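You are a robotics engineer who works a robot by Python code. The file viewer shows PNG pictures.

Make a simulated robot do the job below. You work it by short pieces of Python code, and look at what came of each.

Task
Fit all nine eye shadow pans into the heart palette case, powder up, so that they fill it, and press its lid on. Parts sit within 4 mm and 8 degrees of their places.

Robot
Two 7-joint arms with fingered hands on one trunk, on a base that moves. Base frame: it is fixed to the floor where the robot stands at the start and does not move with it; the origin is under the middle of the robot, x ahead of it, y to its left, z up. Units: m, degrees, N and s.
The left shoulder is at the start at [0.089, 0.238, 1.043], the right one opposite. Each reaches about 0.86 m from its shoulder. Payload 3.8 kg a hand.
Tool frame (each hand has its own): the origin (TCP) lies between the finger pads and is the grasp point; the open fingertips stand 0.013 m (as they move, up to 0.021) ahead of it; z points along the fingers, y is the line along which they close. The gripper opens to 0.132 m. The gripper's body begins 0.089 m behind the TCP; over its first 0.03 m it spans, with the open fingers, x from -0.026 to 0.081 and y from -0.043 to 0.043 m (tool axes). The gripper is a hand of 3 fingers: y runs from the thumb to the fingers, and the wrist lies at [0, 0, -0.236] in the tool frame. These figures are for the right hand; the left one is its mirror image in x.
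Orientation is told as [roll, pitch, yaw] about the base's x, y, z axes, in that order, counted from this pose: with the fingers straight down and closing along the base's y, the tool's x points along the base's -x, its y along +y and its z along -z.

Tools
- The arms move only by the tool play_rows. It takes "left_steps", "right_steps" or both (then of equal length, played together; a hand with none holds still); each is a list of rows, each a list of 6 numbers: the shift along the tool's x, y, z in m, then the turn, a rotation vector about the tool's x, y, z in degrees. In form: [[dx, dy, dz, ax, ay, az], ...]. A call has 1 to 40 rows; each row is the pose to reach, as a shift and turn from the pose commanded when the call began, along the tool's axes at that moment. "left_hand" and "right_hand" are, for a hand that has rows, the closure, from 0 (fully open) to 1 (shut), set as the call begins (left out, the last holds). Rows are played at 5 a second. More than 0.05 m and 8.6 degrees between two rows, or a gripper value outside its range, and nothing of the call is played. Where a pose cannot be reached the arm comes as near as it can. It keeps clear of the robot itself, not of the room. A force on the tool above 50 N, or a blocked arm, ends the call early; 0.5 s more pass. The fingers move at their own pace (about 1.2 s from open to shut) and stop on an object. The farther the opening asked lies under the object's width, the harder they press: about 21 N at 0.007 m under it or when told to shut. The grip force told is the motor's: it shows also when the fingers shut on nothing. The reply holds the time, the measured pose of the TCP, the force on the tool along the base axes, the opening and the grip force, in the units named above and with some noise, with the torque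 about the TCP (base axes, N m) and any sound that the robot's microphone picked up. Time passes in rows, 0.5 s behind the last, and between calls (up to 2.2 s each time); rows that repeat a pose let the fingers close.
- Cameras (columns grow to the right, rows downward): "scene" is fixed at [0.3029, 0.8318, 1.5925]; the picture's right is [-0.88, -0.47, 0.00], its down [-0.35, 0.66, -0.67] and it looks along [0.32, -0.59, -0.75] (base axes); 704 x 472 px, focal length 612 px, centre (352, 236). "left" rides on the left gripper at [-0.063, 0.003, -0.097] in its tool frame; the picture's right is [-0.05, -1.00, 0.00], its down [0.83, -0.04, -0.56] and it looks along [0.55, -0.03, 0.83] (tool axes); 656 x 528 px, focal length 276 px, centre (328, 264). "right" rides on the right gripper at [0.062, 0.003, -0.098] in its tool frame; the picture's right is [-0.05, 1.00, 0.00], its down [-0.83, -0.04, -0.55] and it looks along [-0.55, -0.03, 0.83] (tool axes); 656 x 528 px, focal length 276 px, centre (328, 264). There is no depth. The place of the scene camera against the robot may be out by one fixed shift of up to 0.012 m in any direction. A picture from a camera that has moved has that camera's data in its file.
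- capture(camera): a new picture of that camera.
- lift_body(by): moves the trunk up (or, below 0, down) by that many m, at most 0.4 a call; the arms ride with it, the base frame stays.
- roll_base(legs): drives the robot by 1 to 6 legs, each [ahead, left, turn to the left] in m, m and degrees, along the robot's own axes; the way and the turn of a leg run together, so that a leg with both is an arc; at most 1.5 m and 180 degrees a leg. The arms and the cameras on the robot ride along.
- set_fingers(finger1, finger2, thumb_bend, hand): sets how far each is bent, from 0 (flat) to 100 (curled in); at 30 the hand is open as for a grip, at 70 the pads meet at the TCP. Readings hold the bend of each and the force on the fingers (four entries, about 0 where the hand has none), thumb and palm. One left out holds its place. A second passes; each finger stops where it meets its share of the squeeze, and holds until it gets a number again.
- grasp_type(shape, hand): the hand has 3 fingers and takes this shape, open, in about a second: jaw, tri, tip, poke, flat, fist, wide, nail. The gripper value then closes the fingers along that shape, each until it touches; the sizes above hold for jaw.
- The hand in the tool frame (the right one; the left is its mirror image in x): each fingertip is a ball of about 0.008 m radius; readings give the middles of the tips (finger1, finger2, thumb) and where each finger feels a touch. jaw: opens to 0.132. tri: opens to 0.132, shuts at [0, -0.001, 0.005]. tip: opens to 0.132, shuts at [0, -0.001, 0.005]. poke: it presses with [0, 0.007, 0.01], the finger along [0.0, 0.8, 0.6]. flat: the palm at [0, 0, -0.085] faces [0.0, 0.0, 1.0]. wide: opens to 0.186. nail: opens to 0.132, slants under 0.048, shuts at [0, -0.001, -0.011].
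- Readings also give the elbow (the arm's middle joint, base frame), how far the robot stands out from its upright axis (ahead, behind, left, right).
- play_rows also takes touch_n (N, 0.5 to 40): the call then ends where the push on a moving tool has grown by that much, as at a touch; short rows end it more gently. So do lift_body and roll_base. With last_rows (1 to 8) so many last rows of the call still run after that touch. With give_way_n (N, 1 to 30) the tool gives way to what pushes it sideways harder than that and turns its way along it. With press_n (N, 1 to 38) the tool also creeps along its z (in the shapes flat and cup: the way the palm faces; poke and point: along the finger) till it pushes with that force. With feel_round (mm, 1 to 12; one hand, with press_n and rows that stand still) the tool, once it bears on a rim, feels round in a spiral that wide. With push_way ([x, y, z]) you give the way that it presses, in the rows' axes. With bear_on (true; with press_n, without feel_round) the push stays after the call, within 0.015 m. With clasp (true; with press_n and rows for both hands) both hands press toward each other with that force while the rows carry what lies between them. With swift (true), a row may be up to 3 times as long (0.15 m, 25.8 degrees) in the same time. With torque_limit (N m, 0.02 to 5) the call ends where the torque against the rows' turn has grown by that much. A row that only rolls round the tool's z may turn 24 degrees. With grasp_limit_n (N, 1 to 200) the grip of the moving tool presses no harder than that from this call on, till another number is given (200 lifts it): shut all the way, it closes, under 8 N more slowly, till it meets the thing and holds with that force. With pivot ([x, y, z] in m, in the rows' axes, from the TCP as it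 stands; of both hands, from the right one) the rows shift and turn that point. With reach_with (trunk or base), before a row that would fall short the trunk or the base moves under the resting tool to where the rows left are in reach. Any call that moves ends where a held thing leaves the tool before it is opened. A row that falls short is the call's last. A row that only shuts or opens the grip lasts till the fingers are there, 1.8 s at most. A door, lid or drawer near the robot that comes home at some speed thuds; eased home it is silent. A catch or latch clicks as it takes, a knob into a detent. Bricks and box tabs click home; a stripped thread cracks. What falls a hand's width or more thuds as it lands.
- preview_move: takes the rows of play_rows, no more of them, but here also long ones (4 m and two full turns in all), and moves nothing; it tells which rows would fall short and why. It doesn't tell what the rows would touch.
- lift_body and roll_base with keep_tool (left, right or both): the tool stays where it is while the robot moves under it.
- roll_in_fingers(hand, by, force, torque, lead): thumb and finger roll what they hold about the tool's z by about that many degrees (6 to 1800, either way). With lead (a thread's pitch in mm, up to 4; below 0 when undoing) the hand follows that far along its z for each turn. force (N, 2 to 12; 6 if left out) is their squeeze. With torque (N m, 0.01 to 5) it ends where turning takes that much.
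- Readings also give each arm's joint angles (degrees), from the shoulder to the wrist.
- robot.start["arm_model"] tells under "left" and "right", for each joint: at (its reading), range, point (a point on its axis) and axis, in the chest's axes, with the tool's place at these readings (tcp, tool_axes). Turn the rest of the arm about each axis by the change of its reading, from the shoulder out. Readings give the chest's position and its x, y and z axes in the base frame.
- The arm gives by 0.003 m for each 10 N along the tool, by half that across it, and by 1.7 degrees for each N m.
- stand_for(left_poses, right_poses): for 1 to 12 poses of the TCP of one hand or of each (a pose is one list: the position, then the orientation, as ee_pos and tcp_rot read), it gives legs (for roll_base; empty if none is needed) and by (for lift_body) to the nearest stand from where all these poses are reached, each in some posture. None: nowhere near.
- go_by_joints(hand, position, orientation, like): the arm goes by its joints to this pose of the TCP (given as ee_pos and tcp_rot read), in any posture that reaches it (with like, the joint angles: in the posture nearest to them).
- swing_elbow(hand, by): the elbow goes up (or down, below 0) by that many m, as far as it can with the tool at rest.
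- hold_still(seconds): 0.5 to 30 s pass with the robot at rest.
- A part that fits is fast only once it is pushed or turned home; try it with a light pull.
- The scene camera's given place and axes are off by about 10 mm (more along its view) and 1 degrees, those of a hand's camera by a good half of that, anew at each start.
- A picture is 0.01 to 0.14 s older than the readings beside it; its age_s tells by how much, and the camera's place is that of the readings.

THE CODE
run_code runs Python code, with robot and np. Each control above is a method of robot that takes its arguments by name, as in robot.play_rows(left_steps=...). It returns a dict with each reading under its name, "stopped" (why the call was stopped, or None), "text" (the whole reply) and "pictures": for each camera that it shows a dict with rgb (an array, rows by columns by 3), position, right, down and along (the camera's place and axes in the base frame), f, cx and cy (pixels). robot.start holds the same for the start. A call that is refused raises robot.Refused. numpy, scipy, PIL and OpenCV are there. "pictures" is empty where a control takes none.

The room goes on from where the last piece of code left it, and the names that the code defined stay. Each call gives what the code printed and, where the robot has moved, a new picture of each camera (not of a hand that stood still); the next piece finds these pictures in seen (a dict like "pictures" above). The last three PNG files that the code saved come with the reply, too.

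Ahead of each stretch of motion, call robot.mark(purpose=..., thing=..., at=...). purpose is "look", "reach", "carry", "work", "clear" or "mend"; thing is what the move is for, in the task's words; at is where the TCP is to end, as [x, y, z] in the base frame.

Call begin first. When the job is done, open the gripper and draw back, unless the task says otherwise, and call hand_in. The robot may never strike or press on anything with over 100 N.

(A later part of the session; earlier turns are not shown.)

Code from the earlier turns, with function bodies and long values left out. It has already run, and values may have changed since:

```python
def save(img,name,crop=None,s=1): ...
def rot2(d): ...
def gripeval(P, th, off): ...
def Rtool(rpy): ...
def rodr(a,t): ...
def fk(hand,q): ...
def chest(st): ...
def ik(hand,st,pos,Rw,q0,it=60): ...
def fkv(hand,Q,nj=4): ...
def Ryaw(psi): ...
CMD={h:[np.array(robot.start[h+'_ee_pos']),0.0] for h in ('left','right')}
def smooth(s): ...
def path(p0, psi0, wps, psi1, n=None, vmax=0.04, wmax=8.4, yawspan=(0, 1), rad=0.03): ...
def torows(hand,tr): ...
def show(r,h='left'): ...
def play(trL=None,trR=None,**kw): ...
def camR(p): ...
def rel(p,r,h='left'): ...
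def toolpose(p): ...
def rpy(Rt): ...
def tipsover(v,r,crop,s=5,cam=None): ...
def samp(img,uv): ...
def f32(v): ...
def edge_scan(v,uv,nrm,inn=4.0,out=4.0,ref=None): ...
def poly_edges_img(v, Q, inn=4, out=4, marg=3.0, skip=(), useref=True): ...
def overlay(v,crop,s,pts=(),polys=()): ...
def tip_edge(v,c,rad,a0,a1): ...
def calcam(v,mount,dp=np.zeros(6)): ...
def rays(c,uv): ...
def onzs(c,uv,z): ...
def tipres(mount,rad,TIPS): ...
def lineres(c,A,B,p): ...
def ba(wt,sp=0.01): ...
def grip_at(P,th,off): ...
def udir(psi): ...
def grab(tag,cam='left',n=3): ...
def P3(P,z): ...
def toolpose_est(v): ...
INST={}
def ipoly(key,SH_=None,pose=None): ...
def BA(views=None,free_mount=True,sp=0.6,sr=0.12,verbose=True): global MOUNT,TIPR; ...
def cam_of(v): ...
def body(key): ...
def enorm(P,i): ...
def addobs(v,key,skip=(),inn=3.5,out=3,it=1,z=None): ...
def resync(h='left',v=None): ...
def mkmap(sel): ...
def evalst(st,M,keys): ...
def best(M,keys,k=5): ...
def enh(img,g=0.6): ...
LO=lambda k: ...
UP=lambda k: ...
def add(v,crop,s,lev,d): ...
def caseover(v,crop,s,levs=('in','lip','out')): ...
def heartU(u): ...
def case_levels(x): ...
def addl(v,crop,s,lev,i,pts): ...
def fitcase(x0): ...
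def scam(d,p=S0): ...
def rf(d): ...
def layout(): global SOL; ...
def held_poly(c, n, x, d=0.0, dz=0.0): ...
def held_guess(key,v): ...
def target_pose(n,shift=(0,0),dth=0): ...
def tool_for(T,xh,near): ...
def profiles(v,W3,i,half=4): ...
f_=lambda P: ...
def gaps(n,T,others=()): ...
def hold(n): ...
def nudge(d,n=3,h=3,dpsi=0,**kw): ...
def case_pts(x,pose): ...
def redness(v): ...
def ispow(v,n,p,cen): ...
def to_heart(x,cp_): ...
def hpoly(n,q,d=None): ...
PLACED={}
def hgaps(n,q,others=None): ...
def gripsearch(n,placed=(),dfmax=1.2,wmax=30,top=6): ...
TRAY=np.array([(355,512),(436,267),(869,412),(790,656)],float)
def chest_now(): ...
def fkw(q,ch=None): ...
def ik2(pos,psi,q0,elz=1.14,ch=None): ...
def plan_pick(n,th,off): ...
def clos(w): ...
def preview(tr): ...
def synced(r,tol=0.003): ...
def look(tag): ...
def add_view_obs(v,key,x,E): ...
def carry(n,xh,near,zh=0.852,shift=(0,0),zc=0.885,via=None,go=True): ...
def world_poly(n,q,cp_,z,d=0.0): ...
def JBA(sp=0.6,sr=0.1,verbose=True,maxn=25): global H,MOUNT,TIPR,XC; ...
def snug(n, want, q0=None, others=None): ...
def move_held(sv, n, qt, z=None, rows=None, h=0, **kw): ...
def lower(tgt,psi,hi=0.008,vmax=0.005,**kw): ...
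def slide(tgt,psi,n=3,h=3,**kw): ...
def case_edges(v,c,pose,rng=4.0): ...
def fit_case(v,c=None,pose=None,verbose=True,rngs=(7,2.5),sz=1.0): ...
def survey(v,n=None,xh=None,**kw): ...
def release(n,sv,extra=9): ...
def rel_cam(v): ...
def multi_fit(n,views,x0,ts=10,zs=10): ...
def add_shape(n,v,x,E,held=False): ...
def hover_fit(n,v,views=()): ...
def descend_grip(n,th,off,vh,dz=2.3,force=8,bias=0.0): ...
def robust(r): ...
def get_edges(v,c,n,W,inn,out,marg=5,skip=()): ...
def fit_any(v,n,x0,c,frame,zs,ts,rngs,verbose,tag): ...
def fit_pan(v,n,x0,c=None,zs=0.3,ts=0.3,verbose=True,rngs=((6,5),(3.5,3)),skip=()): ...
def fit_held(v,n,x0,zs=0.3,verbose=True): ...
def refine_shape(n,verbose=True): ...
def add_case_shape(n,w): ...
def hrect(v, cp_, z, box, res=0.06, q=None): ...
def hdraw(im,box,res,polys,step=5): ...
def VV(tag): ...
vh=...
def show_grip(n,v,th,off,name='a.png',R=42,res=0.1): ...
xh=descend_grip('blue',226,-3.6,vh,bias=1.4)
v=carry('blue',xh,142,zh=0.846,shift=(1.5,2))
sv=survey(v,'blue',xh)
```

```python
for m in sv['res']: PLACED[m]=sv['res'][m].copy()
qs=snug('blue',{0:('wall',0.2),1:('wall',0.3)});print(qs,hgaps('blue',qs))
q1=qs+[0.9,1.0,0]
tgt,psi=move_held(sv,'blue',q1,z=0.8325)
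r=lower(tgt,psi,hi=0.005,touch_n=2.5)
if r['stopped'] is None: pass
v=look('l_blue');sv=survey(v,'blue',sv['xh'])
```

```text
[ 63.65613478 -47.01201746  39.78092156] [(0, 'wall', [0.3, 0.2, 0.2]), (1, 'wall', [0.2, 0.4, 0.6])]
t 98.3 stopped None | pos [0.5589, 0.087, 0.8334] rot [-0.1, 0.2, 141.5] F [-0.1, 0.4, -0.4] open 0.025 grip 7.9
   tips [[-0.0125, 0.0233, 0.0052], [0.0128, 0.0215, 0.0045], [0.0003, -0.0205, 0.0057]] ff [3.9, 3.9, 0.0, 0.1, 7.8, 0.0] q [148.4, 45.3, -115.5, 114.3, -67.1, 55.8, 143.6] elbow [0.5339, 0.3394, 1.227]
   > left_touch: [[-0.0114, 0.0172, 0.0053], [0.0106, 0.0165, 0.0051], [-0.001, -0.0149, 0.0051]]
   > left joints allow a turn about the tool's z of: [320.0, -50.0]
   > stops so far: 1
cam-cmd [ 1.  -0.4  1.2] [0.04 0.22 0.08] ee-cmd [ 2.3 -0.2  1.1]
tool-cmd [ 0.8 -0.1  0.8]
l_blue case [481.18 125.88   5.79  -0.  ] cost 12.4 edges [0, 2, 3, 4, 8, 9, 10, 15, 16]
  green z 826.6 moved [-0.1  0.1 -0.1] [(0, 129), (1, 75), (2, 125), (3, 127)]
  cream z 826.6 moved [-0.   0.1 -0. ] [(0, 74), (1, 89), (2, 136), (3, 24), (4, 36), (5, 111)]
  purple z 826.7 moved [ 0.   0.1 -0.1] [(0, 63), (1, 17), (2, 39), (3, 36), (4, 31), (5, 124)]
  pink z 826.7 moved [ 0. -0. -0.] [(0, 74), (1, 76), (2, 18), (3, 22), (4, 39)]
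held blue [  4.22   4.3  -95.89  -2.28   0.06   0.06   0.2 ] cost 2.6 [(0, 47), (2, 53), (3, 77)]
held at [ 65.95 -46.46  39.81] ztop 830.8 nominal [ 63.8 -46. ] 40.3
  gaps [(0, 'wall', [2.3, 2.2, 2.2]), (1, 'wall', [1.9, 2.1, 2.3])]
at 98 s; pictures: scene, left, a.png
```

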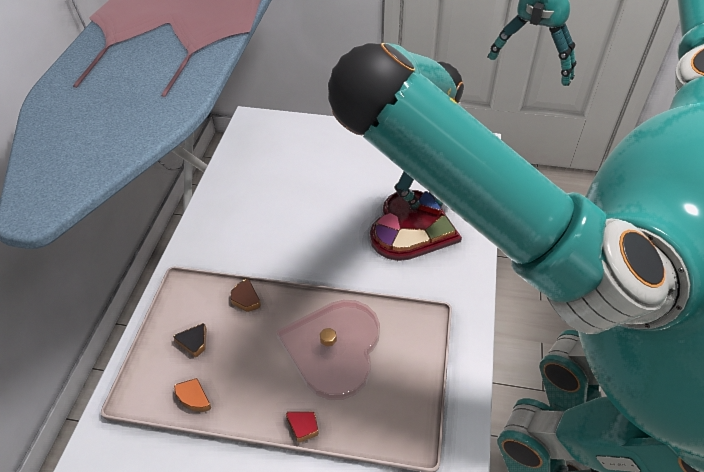

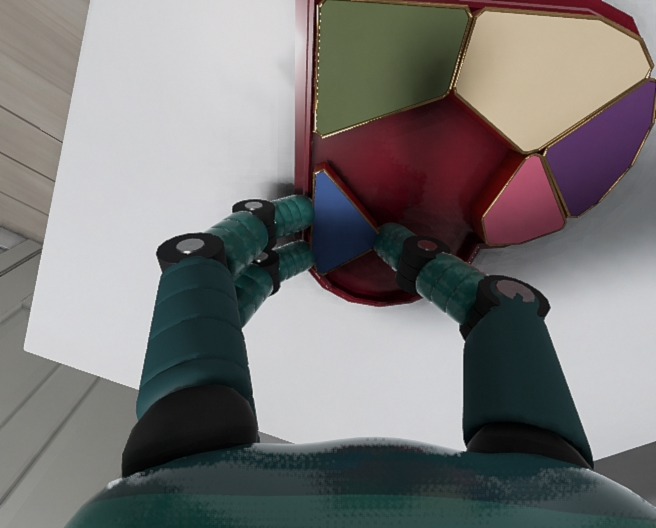

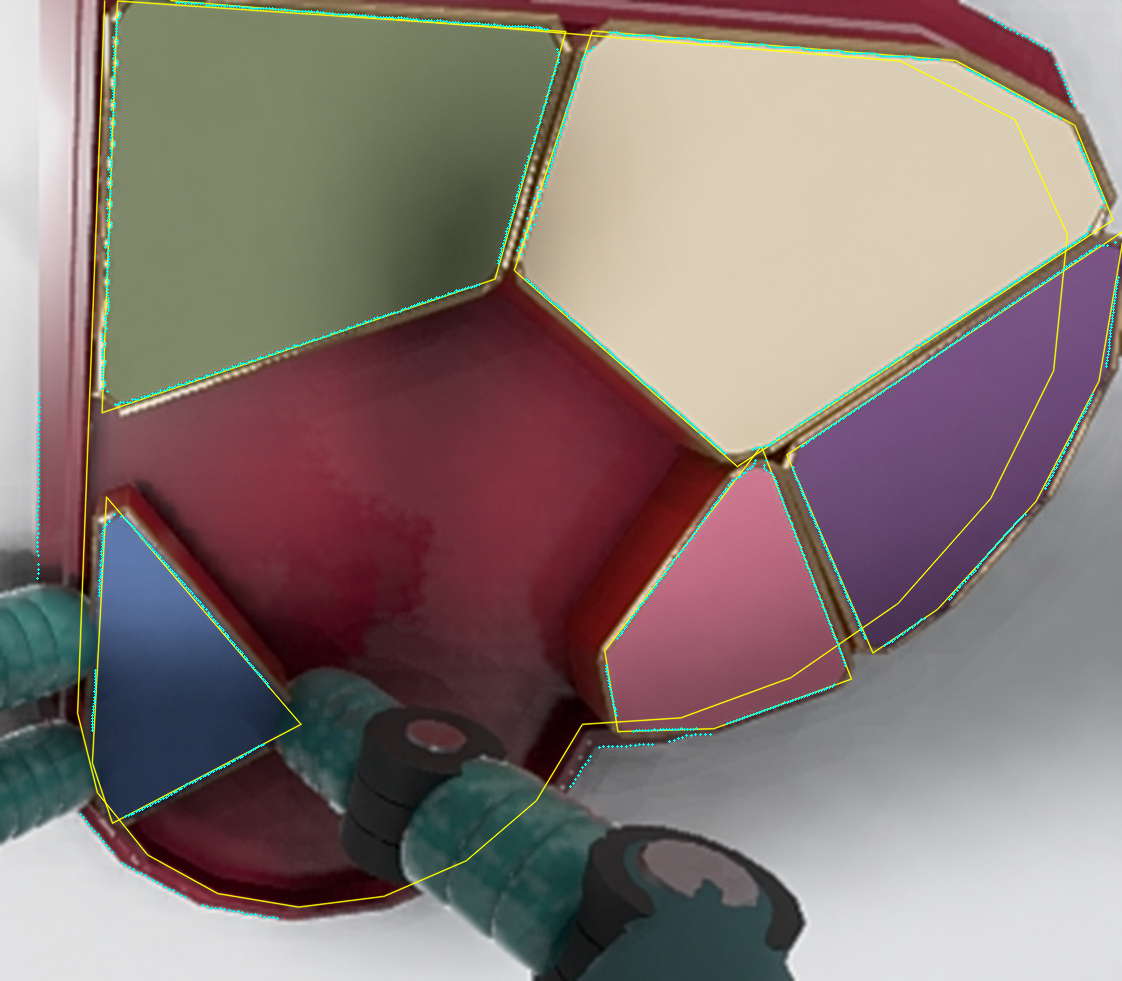

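```python
tgt,psi=move_held(sv,'blue',qs+[0.3,0.1,0],z=0.8318)
r=slide(tgt,psi,n=3,h=2,touch_n=2.5)
if r['stopped'] is not None: resync()
v=look('s_blue');sv=survey(v,'blue',sv['xh'])
```

```text
slide [-1.94 -0.65 -1.3 ] -0.03
t 99.4 stopped None | pos [0.555, 0.0874, 0.8317] rot [-0.1, 0.2, 141.5] F [-0.4, -0.2, 0.0] open 0.025 grip 7.8
   tips [[-0.0125, 0.0233, 0.0052], [0.0128, 0.0215, 0.0045], [0.0003, -0.0205, 0.0057]] ff [4.0, 3.9, 0.0, 0.0, 7.8, 0.1] q [148.5, 45.2, -115.5, 114.7, -67.3, 55.6, 144.1] elbow [0.5339, 0.3394, 1.227]
   > left_mean force: [0.25, 0.02, -0.21]
   > left_touch: [[-0.0107, 0.0174, 0.0046], [0.0094, 0.0157, 0.005], [-0.0006, -0.0146, 0.0048]]
   > right_mean force: [-0.07, 0.48, -0.2]
   > left joints allow a turn about the tool's z of: [320.0, -50.0]
   > stops so far: 1
cam-cmd [ 1.4 -0.8  2.2] [-0.02  0.26  0.11] ee-cmd [0.3 0.9 0.7]
tool-cmd [0.4 0.  1.4]
s_blue case [481.07 125.38   5.82   0.  ] cost 14.4 edges [0, 2, 3, 4, 8, 9, 10, 15, 16]
  green z 826.6 moved [-0.1  0.2 -0.1] [(0, 128), (1, 75), (2, 139), (3, 124)]
  cream z 826.6 moved [ 0.   0.1 -0.1] [(0, 73), (1, 88), (2, 135), (3, 24), (4, 35), (5, 111)]
  purple z 826.7 moved [ 0.   0.1 -0.3] [(0, 62), (1, 17), (2, 39), (3, 36), (4, 16), (5, 123)]
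  pink z 826.7 moved [ 0.1  0.  -0.1] [(0, 71), (1, 76), (2, 17), (3, 22), (4, 39)]
held blue [  4.21   4.31 -95.92  -2.28   0.07   0.06   0.2 ] cost 2.7 [(0, 47), (2, 53), (3, 77)]
held at [ 63.72 -46.27  39.75] ztop 830.1 nominal [ 63.8 -46. ] 40.3
  gaps [(0, 'wall', [0.8, 0.8, 0.8]), (1, 'wall', [0.9, 1.1, 1.3])]
at 99 s; pictures: scene, a.png
```

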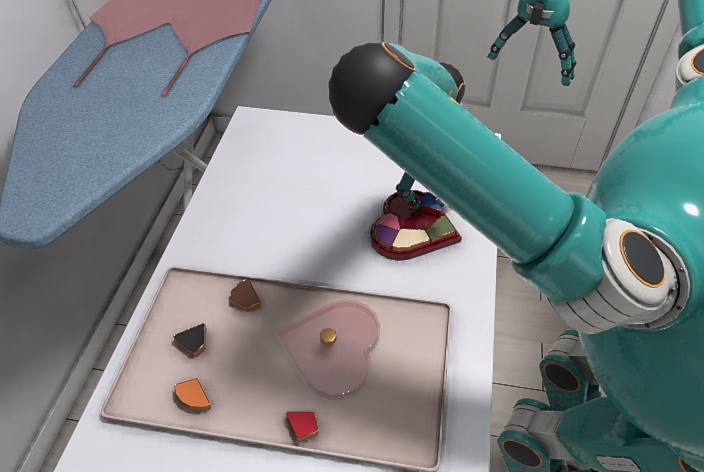

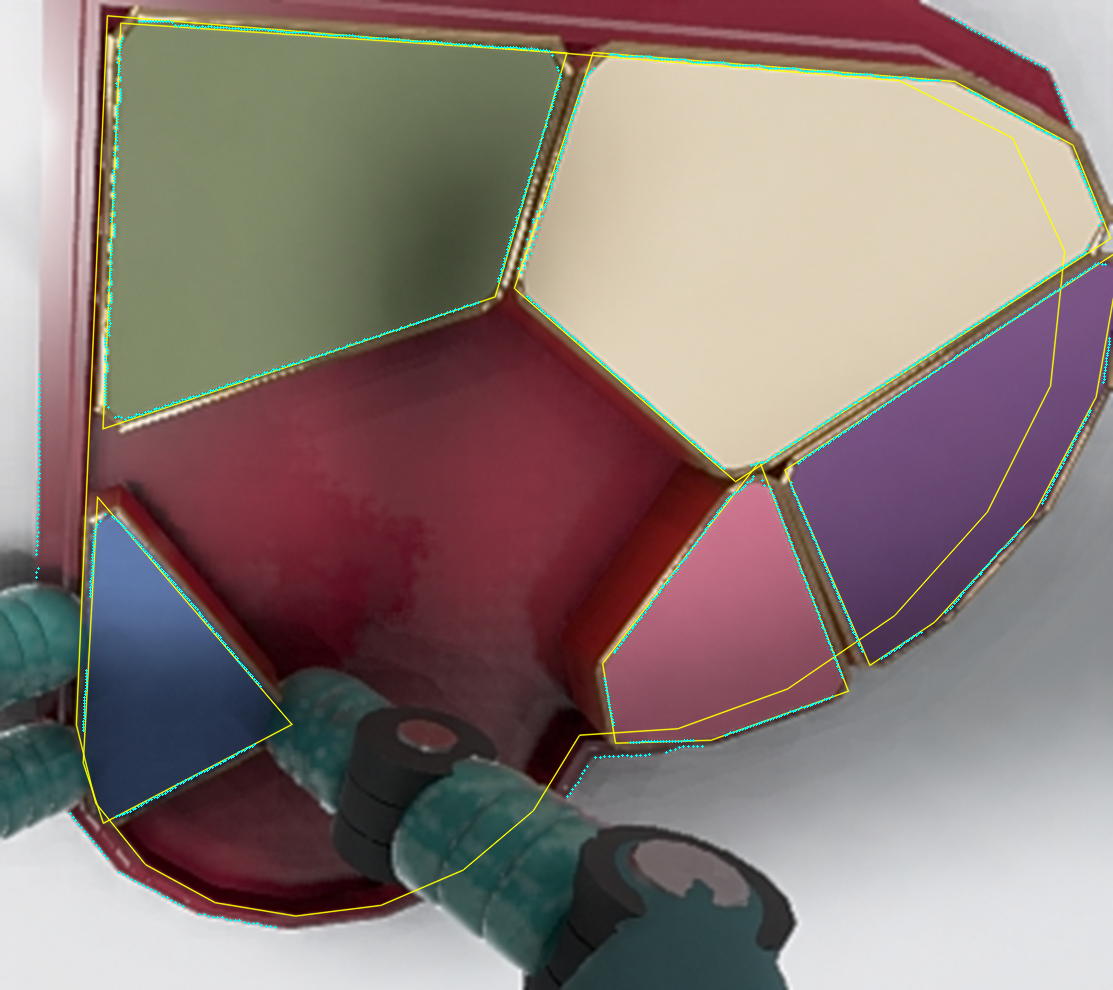

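```python
tgt,psi=move_held(sv,'blue',qs+[0.1,0.0,0],z=0.8318)
r=slide(tgt,psi,n=1,h=1,touch_n=2.5)
if r['stopped'] is not None: resync()
s2=release('blue',sv)
gripsearch('orange',list(PLACED),top=10)
for th,off in [(92,3),(93,5),(92,0)]: plan_pick('orange',th,off)
```

```text
slide [ 0.11 -0.74 -0.61] 0.03
t 100.3 stopped None | pos [0.5554, 0.086, 0.8305] rot [-0.2, 0.2, 141.5] F [0.2, 1.2, -0.3] open 0.0249 grip 7.7
   tips [[-0.0125, 0.0233, 0.0052], [0.0128, 0.0215, 0.0045], [0.0003, -0.0205, 0.0057]] ff [3.9, 3.7, 0.0, 0.0, 9.0, 0.0] q [148.4, 45.0, -115.6, 114.6, -67.4, 55.5, 144.2] elbow [0.539, 0.3414, 1.2274]
   > left_touch: [[-0.0114, 0.0164, 0.0055], [0.0103, 0.0159, 0.0051], [-0.0014, -0.0152, 0.0049]]
   > left joints allow a turn about the tool's z of: [320.0, -50.0]
   > stops so far: 1
t 101.6 stopped None | pos [0.5557, 0.0855, 0.8321] rot [-0.1, 0.2, 141.5] F [-0.7, -0.7, -1.2] open 0.0333 grip 0.1
   tips [[-0.0126, 0.0257, 0.0041], [0.0121, 0.0253, 0.0054], [0.0001, -0.0272, 0.0052]] ff [0.0, 0.0, 0.0, 0.0, 0.0, 0.0] q [148.4, 44.9, -115.5, 114.6, -67.4, 55.5, 144.2] elbow [0.539, 0.3414, 1.2274]
   > left_mean force: [0.07, 0.42, 0.07]
   > right_mean force: [0.02, -0.3, 0.13]
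   > left joints allow a turn about the tool's z of: [320.0, -50.0]
   > stops so far: 1
cam-cmd [ 0.4 -1.1  1.8] [0.01 0.26 0.11] ee-cmd [ 0.9 -0.3  1.7]
tool-cmd [ 0.3 -0.4  1.1]
r_blue case [481.06 125.42   5.78  -0.01] cost 16.5 edges [0, 2, 3, 4, 8, 9, 10, 15, 16]
  green z 826.1 moved [ 0.   0.2 -0. ] [(0, 130), (1, 76), (2, 141), (3, 127)]
  cream z 826.1 moved [ 0.2  0.3 -0. ] [(0, 73), (1, 89), (2, 137), (3, 12), (4, 35), (5, 112)]
  purple z 826.8 moved [0.  0.  0.1] [(0, 62), (1, 17), (2, 40), (3, 36), (5, 119)]
  pink z 826.7 moved [0.1 0.1 0. ] [(0, 73), (1, 77), (2, 18), (3, 23), (4, 40)]
  blue z 826.6 moved [ 0.8 -0.2  1.3] [(0, 75), (1, 12), (2, 58), (3, 86)]
blue [ 64.51 -46.51  41.02] [(0, 'wall', [0.6, 1.0, 1.3]), (1, 'wall', [1.4, 1.7, 1.9])]
   orange 94 2.0 worst 9 w 33.8 df -0.4 [1. 1. 9.] {'black': 3.3, 'brown': -15.5, 'blue': 1.1} psi_place 10
   orange 271 9.0 worst 9 w 33.7 df 0.4 [ 13. -12.   2.] {'brown': -15.5, 'blue': 3.3} psi_place -173
   orange 287 4.0 worst 14 w 33.9 df 1.0 [  4. -19. -14.] {'black': 3.7, 'brown': -15.5, 'blue': 1.4} psi_place -157
   orange 278 8.0 worst 16 w 34.0 df -0.7 [20. -8. -5.] {'black': 3.6, 'brown': -15.5, 'blue': 1.3} psi_place -166
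   orange 294 1.0 worst 21 w 33.6 df 0.5 [ 11. -12. -21.] {'black': 3.5, 'brown': -15.5, 'blue': 1.2} psi_place -150
   orange 301 -2.0 worst 28 w 33.9 df 0.2 [ 18. -17. -28.] {'black': 3.3, 'brown': -15.5, 'blue': 1.0} psi_place -143
   orange 91 7.0 worst 29 w 33.2 df 0.8 [-2. -2. 14.] {'brown': -15.4} psi_place 7
   orange 95 -3.0 worst 8 w 34.6 df -0.8 [2. 2. 8.] {'black': -2.1, 'brown': -15.3, 'blue': -4.3} psi_place 11
   orange 92 -8.0 worst 12 w 35.7 df 0.4 [-1. -3. 11.] {'black': -5.8, 'brown': -15.3, 'blue': -7.2} psi_place 8
   orange 168 0.0 worst 24 w 44.2 df 1.0 [ 12.  -3. -24.] {'black': -3.2, 'brown': -2.5, 'blue': -14.4} psi_place 84
orange psi 148.6 mid [694.  580.2] w 33.8 df 0.4 [-1. -1. 11.] clear when open {'tray': 13.2}
orange psi 149.6 mid [692.2 581. ] w 33.4 df 0.0 [-0. -0. 10.] clear when open {'tray': 11.6}
orange psi 148.6 mid [696.7 578.9] w 34.3 df 0.4 [-1. -1. 11.] clear when open {'tray': 15.1}
at 102 s; pictures: scene, left, a.png
```

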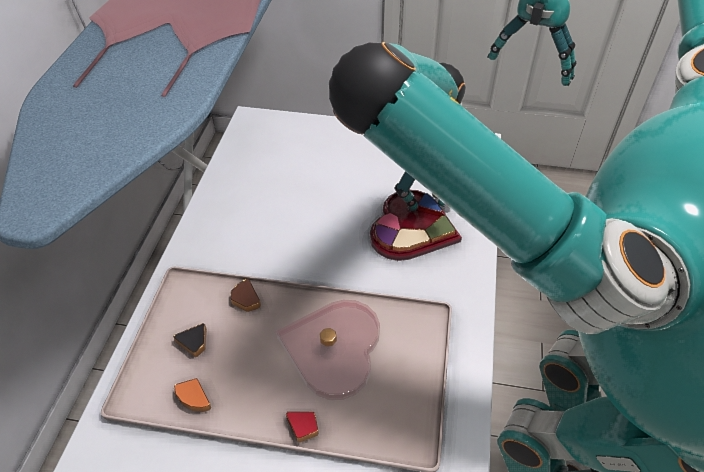

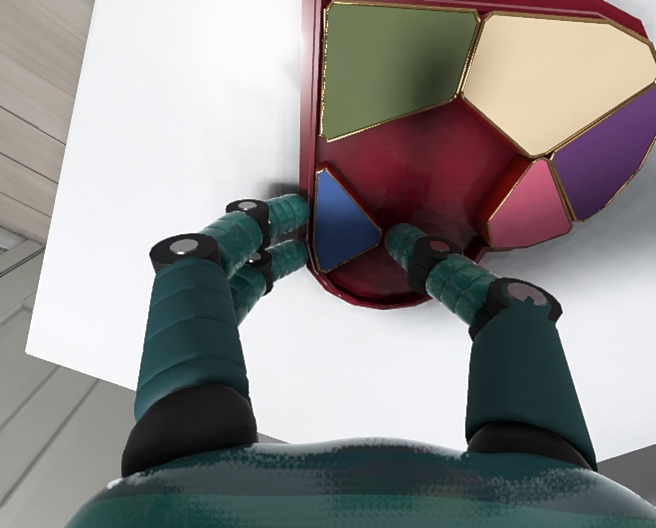

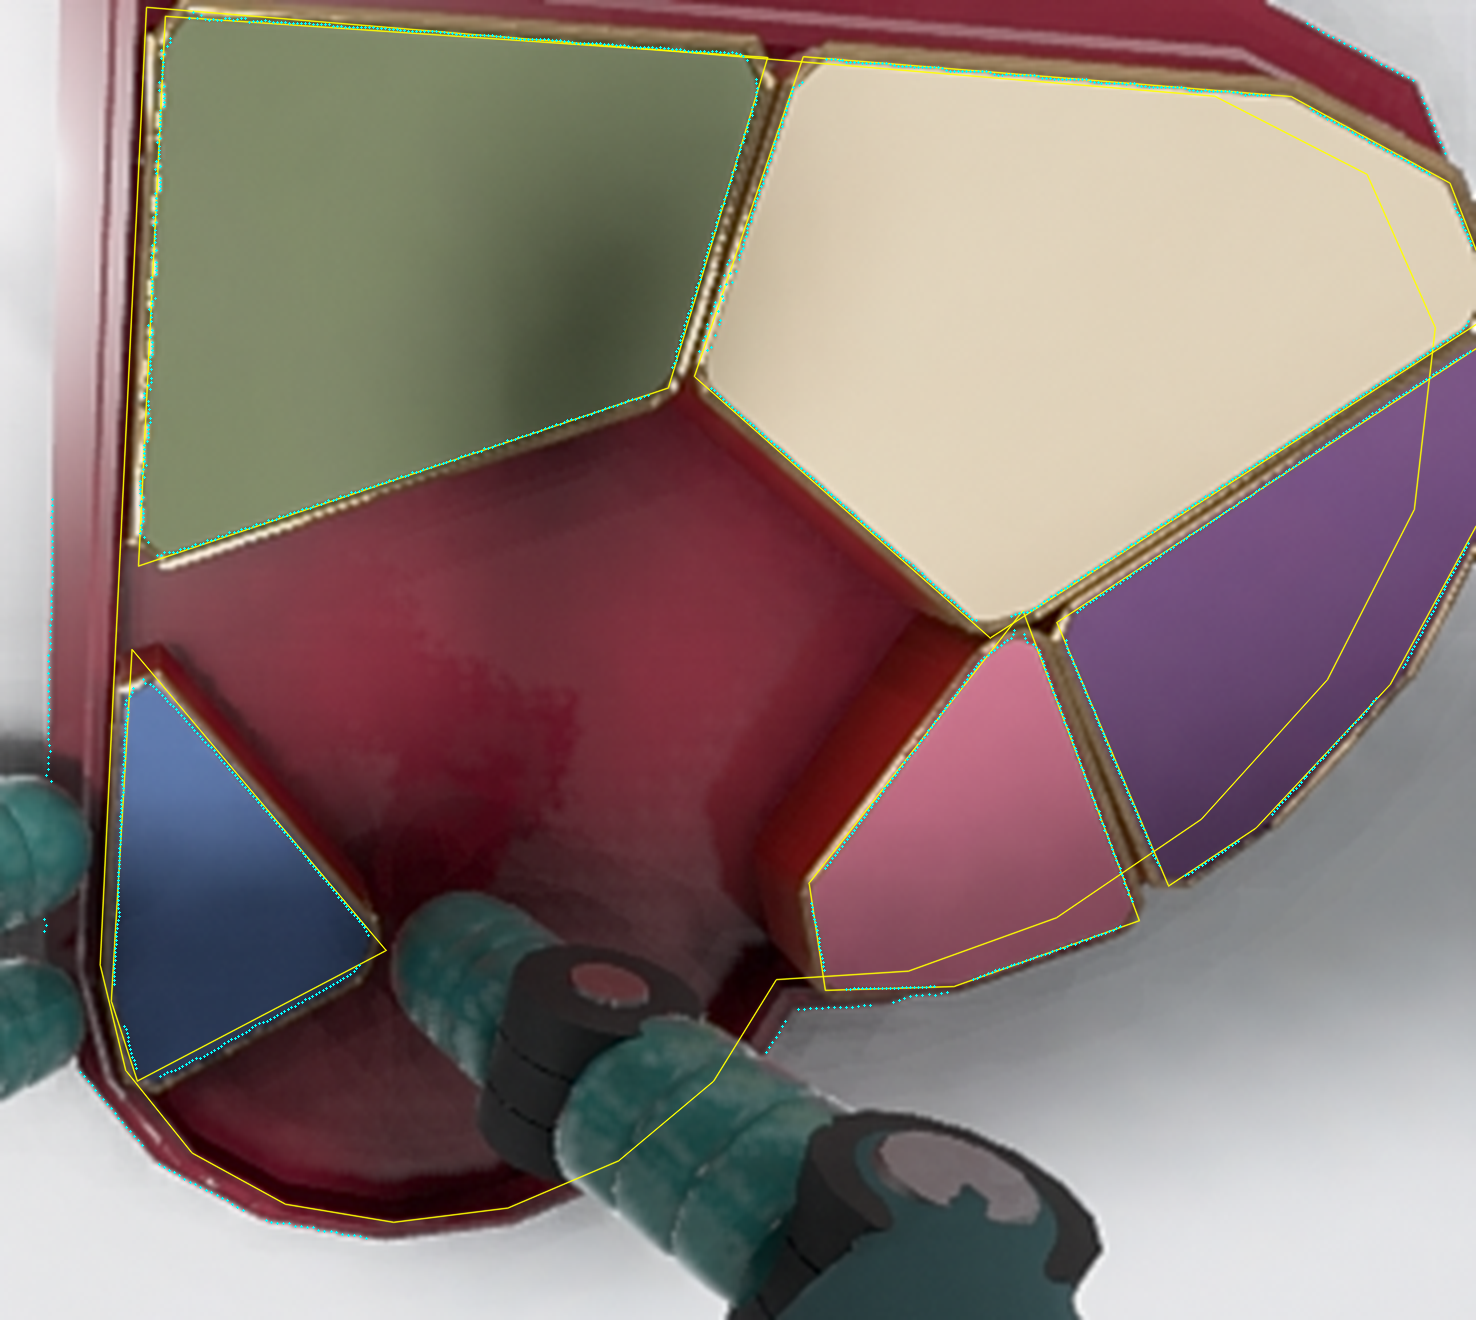

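```python
xy,psi,g=plan_pick('orange',93,4)
p=CMD['left'][0]
tr=path(*CMD['left'],[[p[0],p[1],0.885],[*xy,0.885],[*xy,0.846]],psi,yawspan=(0.15,0.9),vmax=0.045)
print(len(tr))
if preview(tr):
    robot.mark(purpose='reach',thing='orange eye shadow pan',at=[*map(float,xy),0.821])
    r=play(tr+[tr[-1]],left_hand=clos(g['w']+11));synced(r)
    vh=look('v_orange');hover_fit('orange',vh,[VV('v_pink')]);print(INST['orange0']['pose'])
    PB=layout();show_grip('orange',vh,93,4)
```

```text
orange psi 149.6 mid [693.1 580.6] w 33.5 df 0.0 [-0. -0. 10.] clear when open {'tray': 12.2}
19
19 rows: every row is in reach
t 105.9 stopped None | pos [0.6924, 0.5796, 0.8449] rot [-0.1, 0.5, 149.6] F [0.3, 0.7, -0.8] open 0.0438 grip 0.1
   tips [[-0.0119, 0.0305, 0.0069], [0.012, 0.0297, 0.0058], [-0.0002, -0.0313, 0.0034]] ff [0.0, 0.0, 0.0, 0.0, 0.1, 0.0] q [138.6, 101.7, -124.4, 84.6, -71.1, 74.7, 71.1] elbow [0.3999, 0.6078, 1.1472]
   > left joints allow a turn about the tool's z of: [240.0, -100.0]
   > stops so far: 1
cam-cmd [-0.  -1.4 -0.8] [-0.04  0.48  0.07] ee-cmd [-0.3 -0.4 -1.1]
orange shape moved [0.5 0.4 0.7 1.  0.2 0.5 0.9] cost 19.9 <74> 47.6 <102> 31.6 <90> 13.2 <157> 16.4 <158> 14.9 <160> 15.6 <156> 11.5 bias [ 0.02 -0.01]
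pan orange [696.   579.95   0.05 818.84  -0.    -0.     0.  ] cost 12.8 [(0, 73), (1, 42), (2, 10), (3, 17), (4, 16), (5, 20), (6, 13)]
orange shape moved [0.  0.  0.  0.1 0.  0.2 0.3] cost 15.4 <75> 47.6 <102> 31.6 <90> 13.1 <157> 16.5 <158> 14.7 <160> 16.1 <155> 11.2 bias [ 0.01 -0.01]
pan orange [695.96 579.95   0.07 818.85  -0.    -0.    -0.  ] cost 10.3 [(0, 74), (1, 43), (2, 10), (3, 17), (4, 16), (5, 22), (6, 13)]
[695.96353894 579.95180988   0.07433569]
gap [0.88 0.84] rms 0.49 cost 32.3
orange psi 149.8 mid [692.7 582.6] w 33.3 df -0.0 [ 0.  0. 10.] clear when open {'tray': 10.1}
at 106 s; pictures: scene, left, b.png, a.png
```

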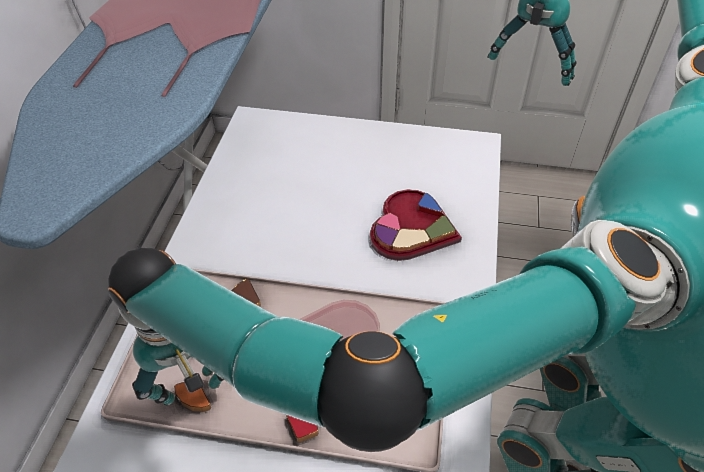

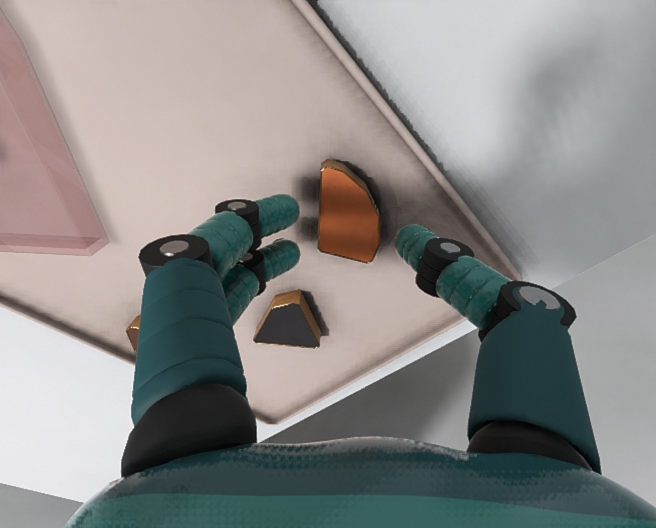

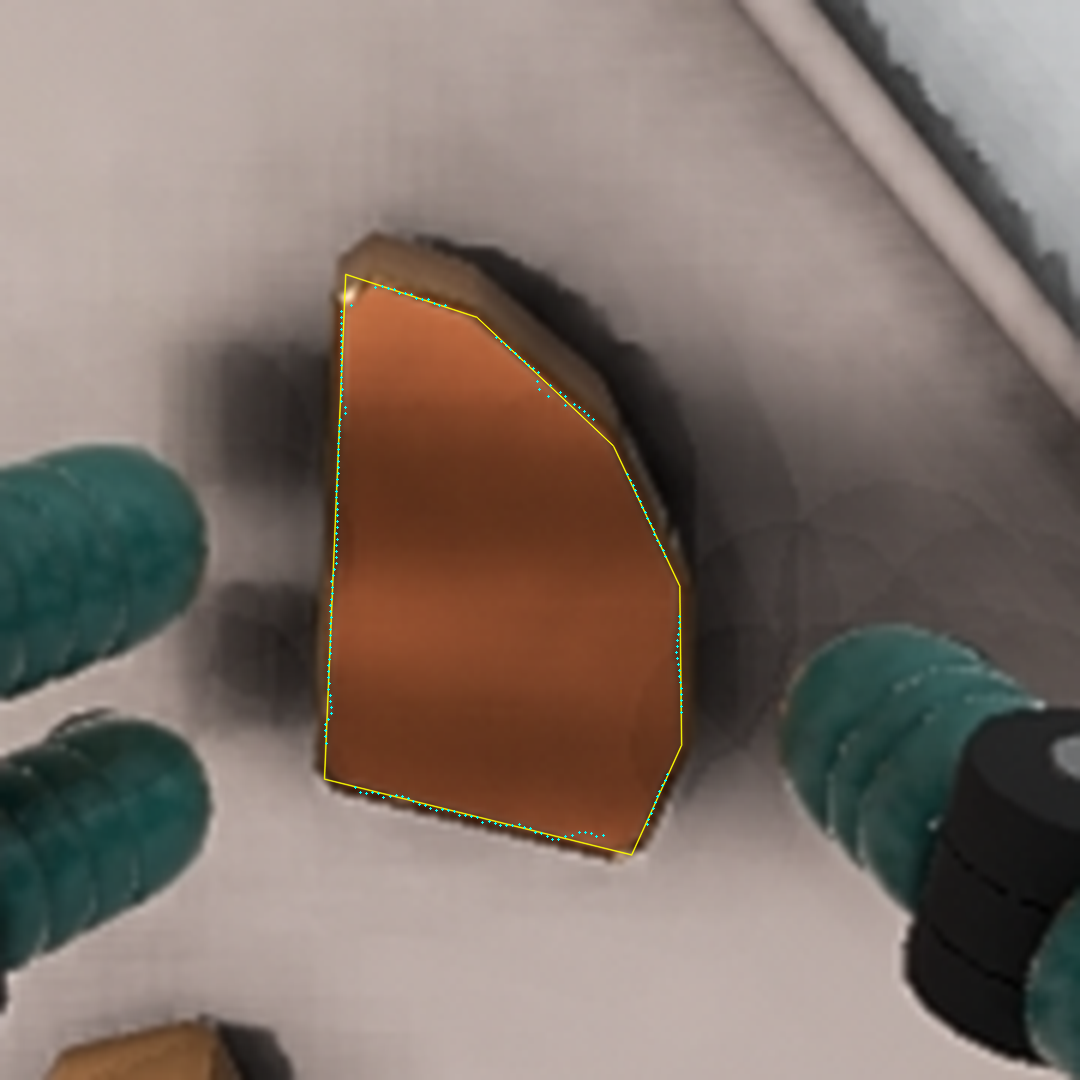

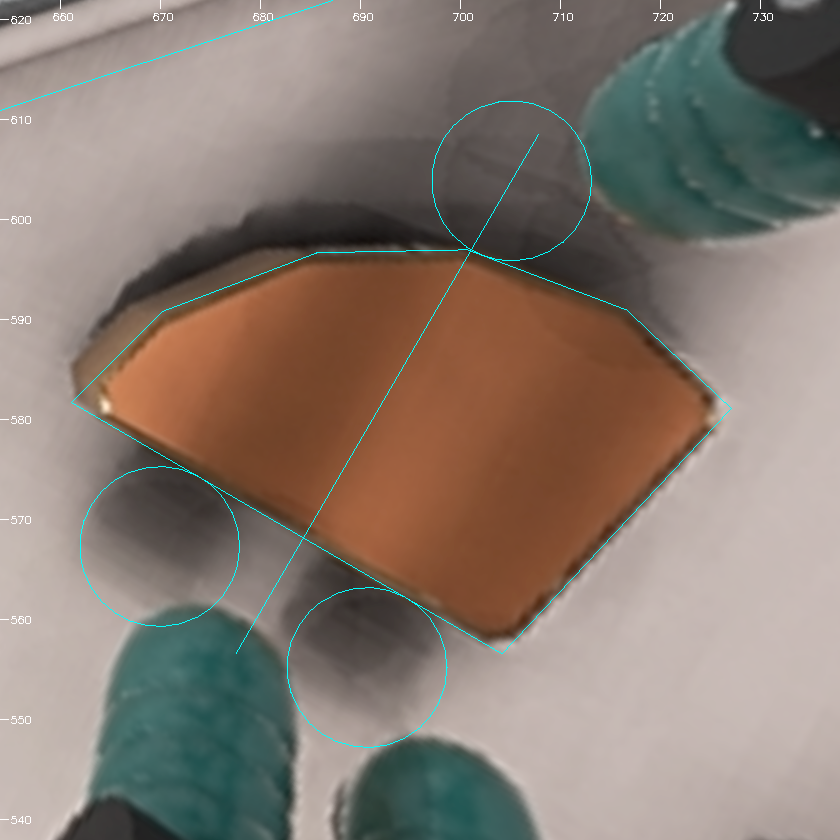

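```python
xh=descend_grip('orange',93,3.5,vh)
```

```text
orange psi 149.8 mid [693.1 582.4] w 33.4 df -0.0 [ 0.  0. 10.] clear when open {'tray': 10.4}
t 107.3 stopped None | pos [0.6912, 0.5811, 0.8217] rot [-0.1, 0.5, 149.6] F [-0.5, -0.6, 0.1] open 0.0438 grip 0.0
   tips [[-0.0119, 0.0305, 0.0069], [0.012, 0.0297, 0.0058], [-0.0002, -0.0313, 0.0034]] ff [0.0, 0.1, 0.0, 0.0, 0.0, 0.0] q [135.2, 100.8, -125.0, 84.2, -70.2, 70.7, 70.3] elbow [0.4058, 0.6086, 1.1423]
   > left joints allow a turn about the tool's z of: [240.0, -100.0]
   > stops so far: 1
t 108.4 stopped None | pos [0.6913, 0.5812, 0.8215] rot [-0.1, 0.6, 149.6] F [-0.1, 0.0, 0.1] open 0.029 grip 8.1
   tips [[-0.0121, 0.0222, 0.0047], [0.0115, 0.0213, 0.0054], [0.0008, -0.0237, 0.0046]] ff [2.5, 3.3, 0.0, 0.1, 5.9, 0.1] q [135.2, 100.9, -125.0, 84.3, -70.2, 70.6, 70.3] elbow [0.4058, 0.6086, 1.1423]
   > left_mean force: [-0.16, -0.02, 0.16]
   > left_touch: [[-0.0115, 0.0163, 0.0055], [0.0112, 0.0147, 0.0057], [0.0011, -0.018, 0.0048]]
   > right_mean force: [-0.05, -0.15, 0.0]
   > left joints allow a turn about the tool's z of: [240.0, -100.0]
   > stops so far: 1
cam-cmd [-1.4  0.1 -0.6] [-0.17  0.55 -0.09] ee-cmd [-1.5 -1.  -0.1]
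held orange [  -3.61   -0.86 -148.14   -2.38    0.02   -0.28   -0.33] cost 26.2 [(0, 33), (1, 49), (2, 11), (3, 7), (4, 15), (5, 26), (6, 15)]
expected [  -3.69   -0.03 -149.7    -2.3     0.      0.  ]
at 108 s; pictures: scene, left, a.png
```

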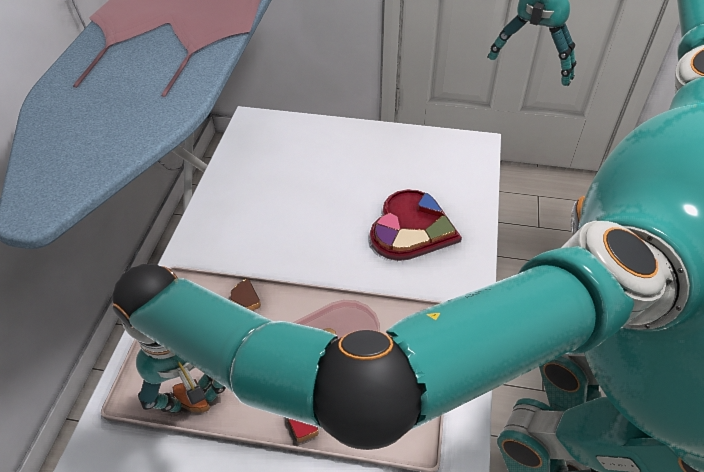

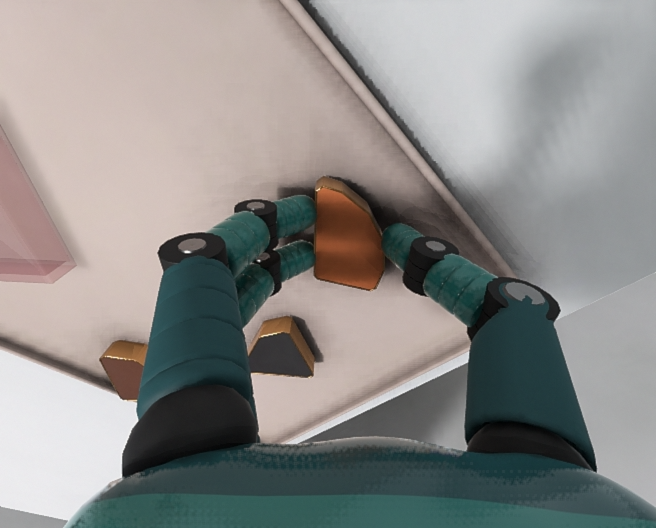

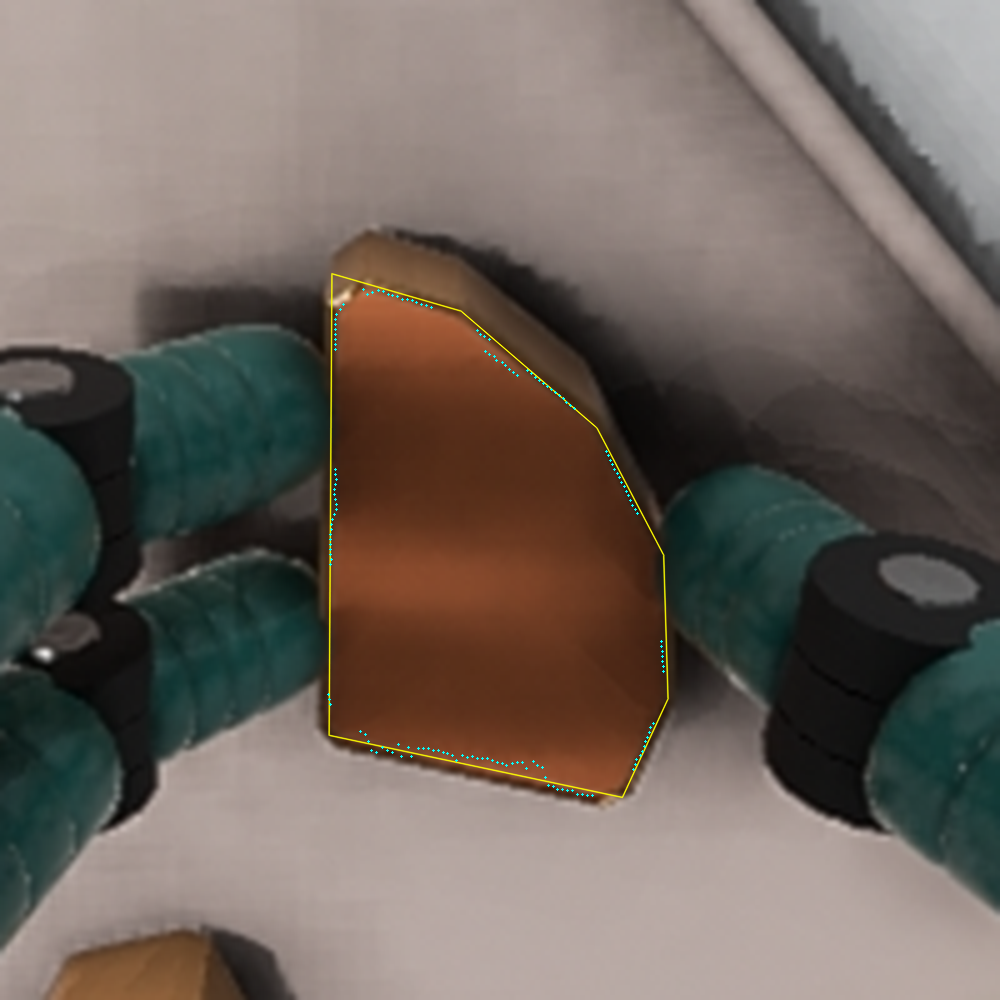

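```python
v=carry('orange',xh,9,zh=0.847,shift=(0.5,3))
sv=survey(v,'orange',xh,s=4)
```

```text
to [0.59200118 0.08572163] 7.282422370033373
25 rows: every row is in reach
t 113.8 stopped None | pos [0.5908, 0.0878, 0.8464] rot [-0.1, -0.2, 7.3] F [0.1, 0.4, -0.3] open 0.0286 grip 8.2
   tips [[-0.0121, 0.0222, 0.0047], [0.0115, 0.0213, 0.0054], [0.0008, -0.0237, 0.0046]] ff [3.3, 3.8, 0.0, 0.1, 6.9, 0.1] q [137.3, 49.2, -101.6, 107.8, -72.2, 69.1, 6.3] elbow [0.5601, 0.3676, 1.1806]
   > left_touch: [[-0.012, 0.0165, 0.0042], [0.0108, 0.015, 0.0052], [0.0008, -0.0182, 0.0035]]
   > left joints allow a turn about the tool's z of: [180.0, -200.0]
   > stops so far: 1
cam-cmd [-0.7  0.5  1.6] [-0.04 -0.1   0.15] ee-cmd [-1.2  2.1 -0.6]
tool-cmd [-0.5  0.6  0.7]
h_orange case [482.48 124.85   5.83  -0.  ] cost 15.5 edges [0, 1, 3, 4, 5, 6, 7, 8, 10, 11, 12, 13, 14]
  green z 826.7 moved [-1.   0.7  0.3] [(0, 36), (2, 14), (3, 37)]
  cream z 826.7 moved [-0.7 -0.2  0.4] [(2, 64), (3, 13), (4, 22), (5, 16)]
  purple z 826.7 moved [-0.7  0.3  0.5] [(0, 68), (1, 10), (2, 20), (3, 15), (4, 21), (5, 63)]
  pink z 826.7 moved [-0.7  0.2 -0.1] [(0, 77), (1, 43), (2, 19), (3, 26), (4, 37)]
  blue z 826.7 moved [-1.2 -0.  -1. ] [(0, 46), (3, 34)]
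held orange [  -4.48   -1.05 -149.31   -2.37    0.27   -0.29   -0.12] cost 6.9 [(0, 37), (1, 50), (2, 12), (3, 9), (4, 13), (5, 26), (6, 17)]
held at [100.14 -50.53 212.22] ztop 845.4 nominal [102.7 -54.4] 213.3
  gaps [(1, 'blue', [-1.8, -2.6, -3.5]), (2, 'blue', [0.2, 3.4, 6.6]), (6, 'wall', [4.9, 4.7, 4.5])]
at 114 s; pictures: scene, left, a.png
```

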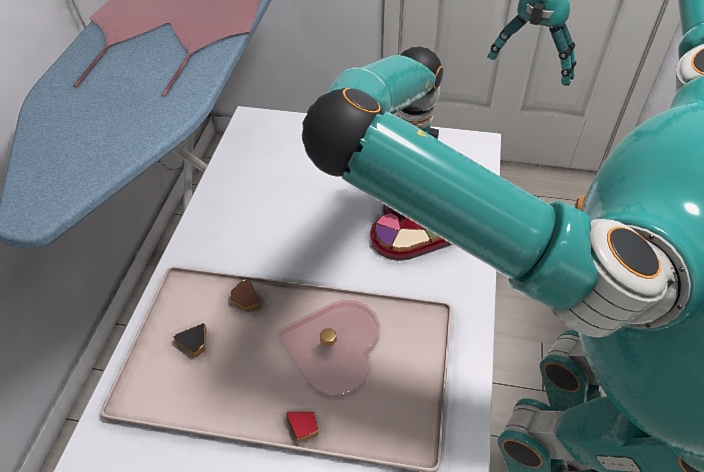

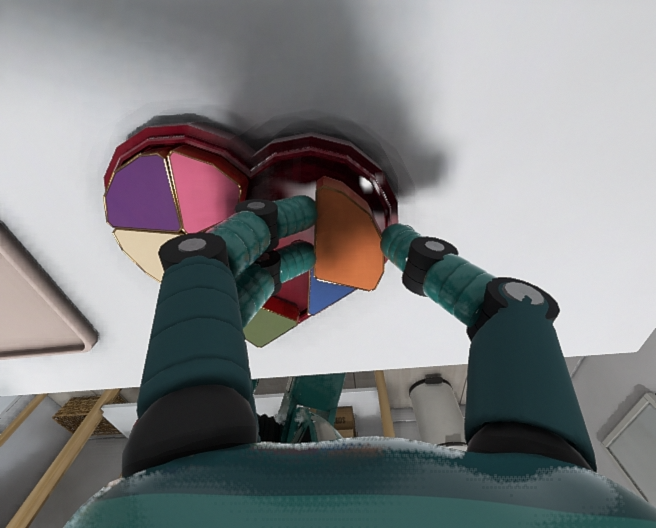

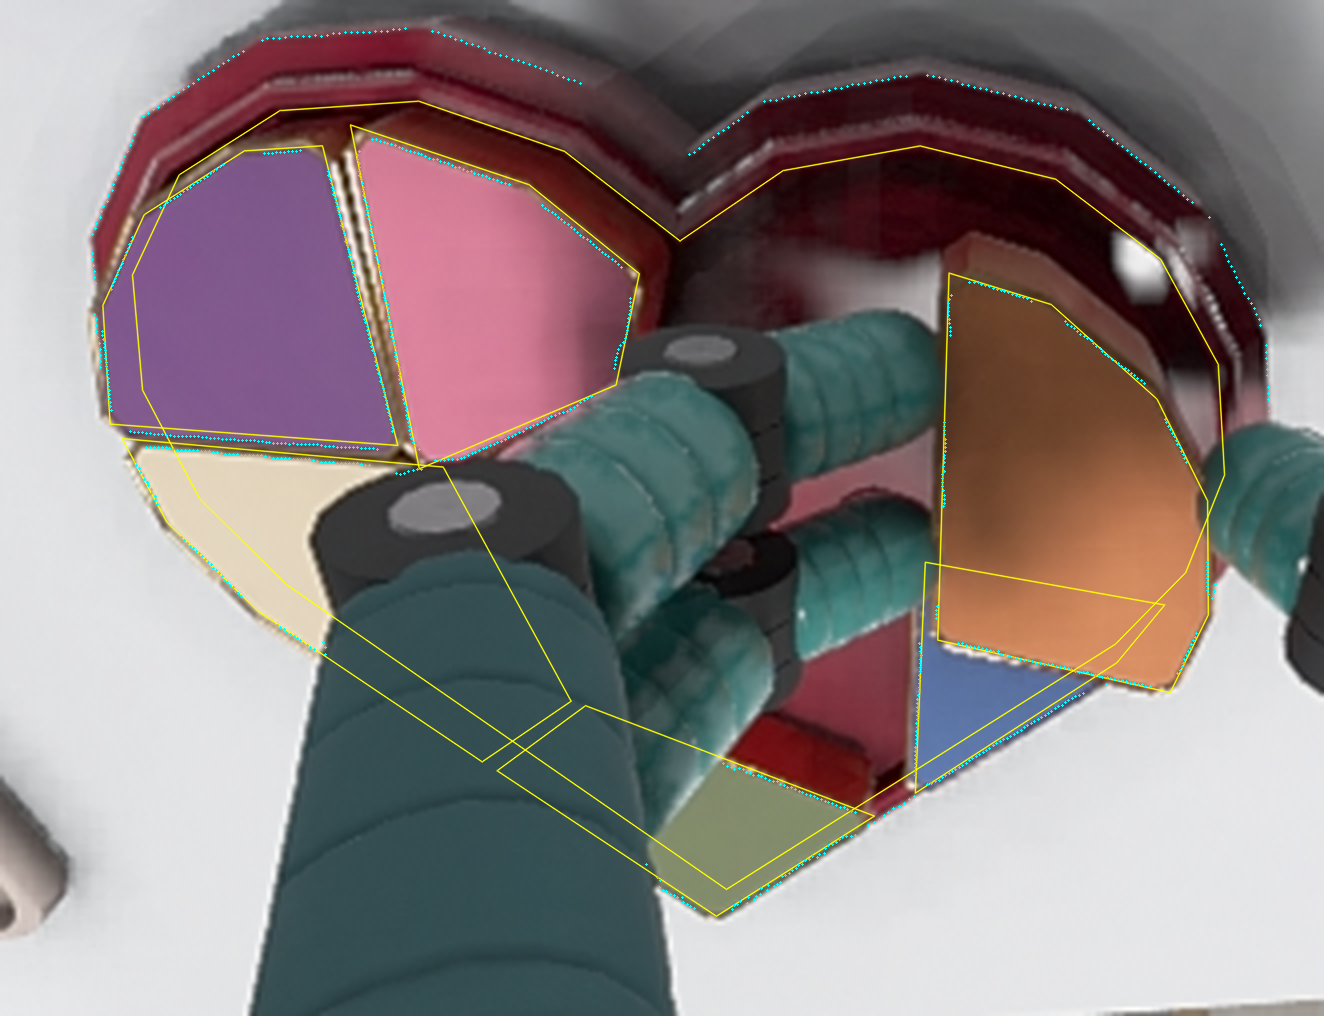

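```python
def reref(sv,use=None,w=0.6):
    # blend the case fit with the placed pans as reference (shift only)
    d=np.array([sv['res'][m][:2]-PLACED[m][:2] for m in (use or sv['res']) if m in sv['res']]);d=np.median(d,0)*w
    sv['cp']=sv['cp'].copy();sv['cp'][:2]+=rot2(sv['cp'][2])@d
    if sv['qh'] is not None: sv['qh'][:2]-=d
    for m in sv['res']: sv['res'][m][:2]-=d
    print('re-referenced by',d.round(2),'held',None if sv['qh'] is None else sv['qh'].round(2))
reref(sv)
qs=snug('orange',{1:('blue',0.3),2:('wall',0.2),3:('wall',0.2),4:('wall',0.2),5:('wall',0.2),6:('wall',0.2)});print(qs,hgaps('orange',qs))
for q in [qs+[1.3,2.5,0],qs+[-0.2,2.2,0]]: print(q,hgaps('orange',q))
```

```text
re-referenced by [-0.44  0.14] held [100.57 -50.66 212.22]
[103.40899895 -54.74195136 211.90216756] [(1, 'blue', [2.1, 1.1, 0.2]), (2, 'wall', [0.3, 0.1, -0.0]), (3, 'wall', [0.6, 0.4, 0.1]), (4, 'wall', [0.7, 0.4, 0.2]), (5, 'wall', [0.9, 0.5, 0.1]), (6, 'wall', [0.8, 0.8, 0.6])]
[104.70899895 -52.24195136 211.90216756] [(1, 'blue', [3.0, 2.1, 1.1]), (2, 'wall', [3.0, 2.8, 2.6]), (3, 'wall', [2.7, 2.5, 2.2]), (4, 'wall', [1.9, 1.6, 1.4]), (5, 'wall', [1.2, 0.7, 0.2]), (6, 'wall', [0.1, -0.1, -0.3])]
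[103.20899895 -52.54195136 211.90216756] [(1, 'blue', [1.6, 0.6, -0.3]), (2, 'wall', [2.5, 2.3, 2.1]), (3, 'wall', [2.8, 2.5, 2.3]), (4, 'wall', [2.5, 2.3, 2.0]), (5, 'wall', [2.3, 1.8, 1.4]), (6, 'wall', [1.5, 1.3, 1.1])]
at 114 s; pictures: none, as the robot has not moved
```

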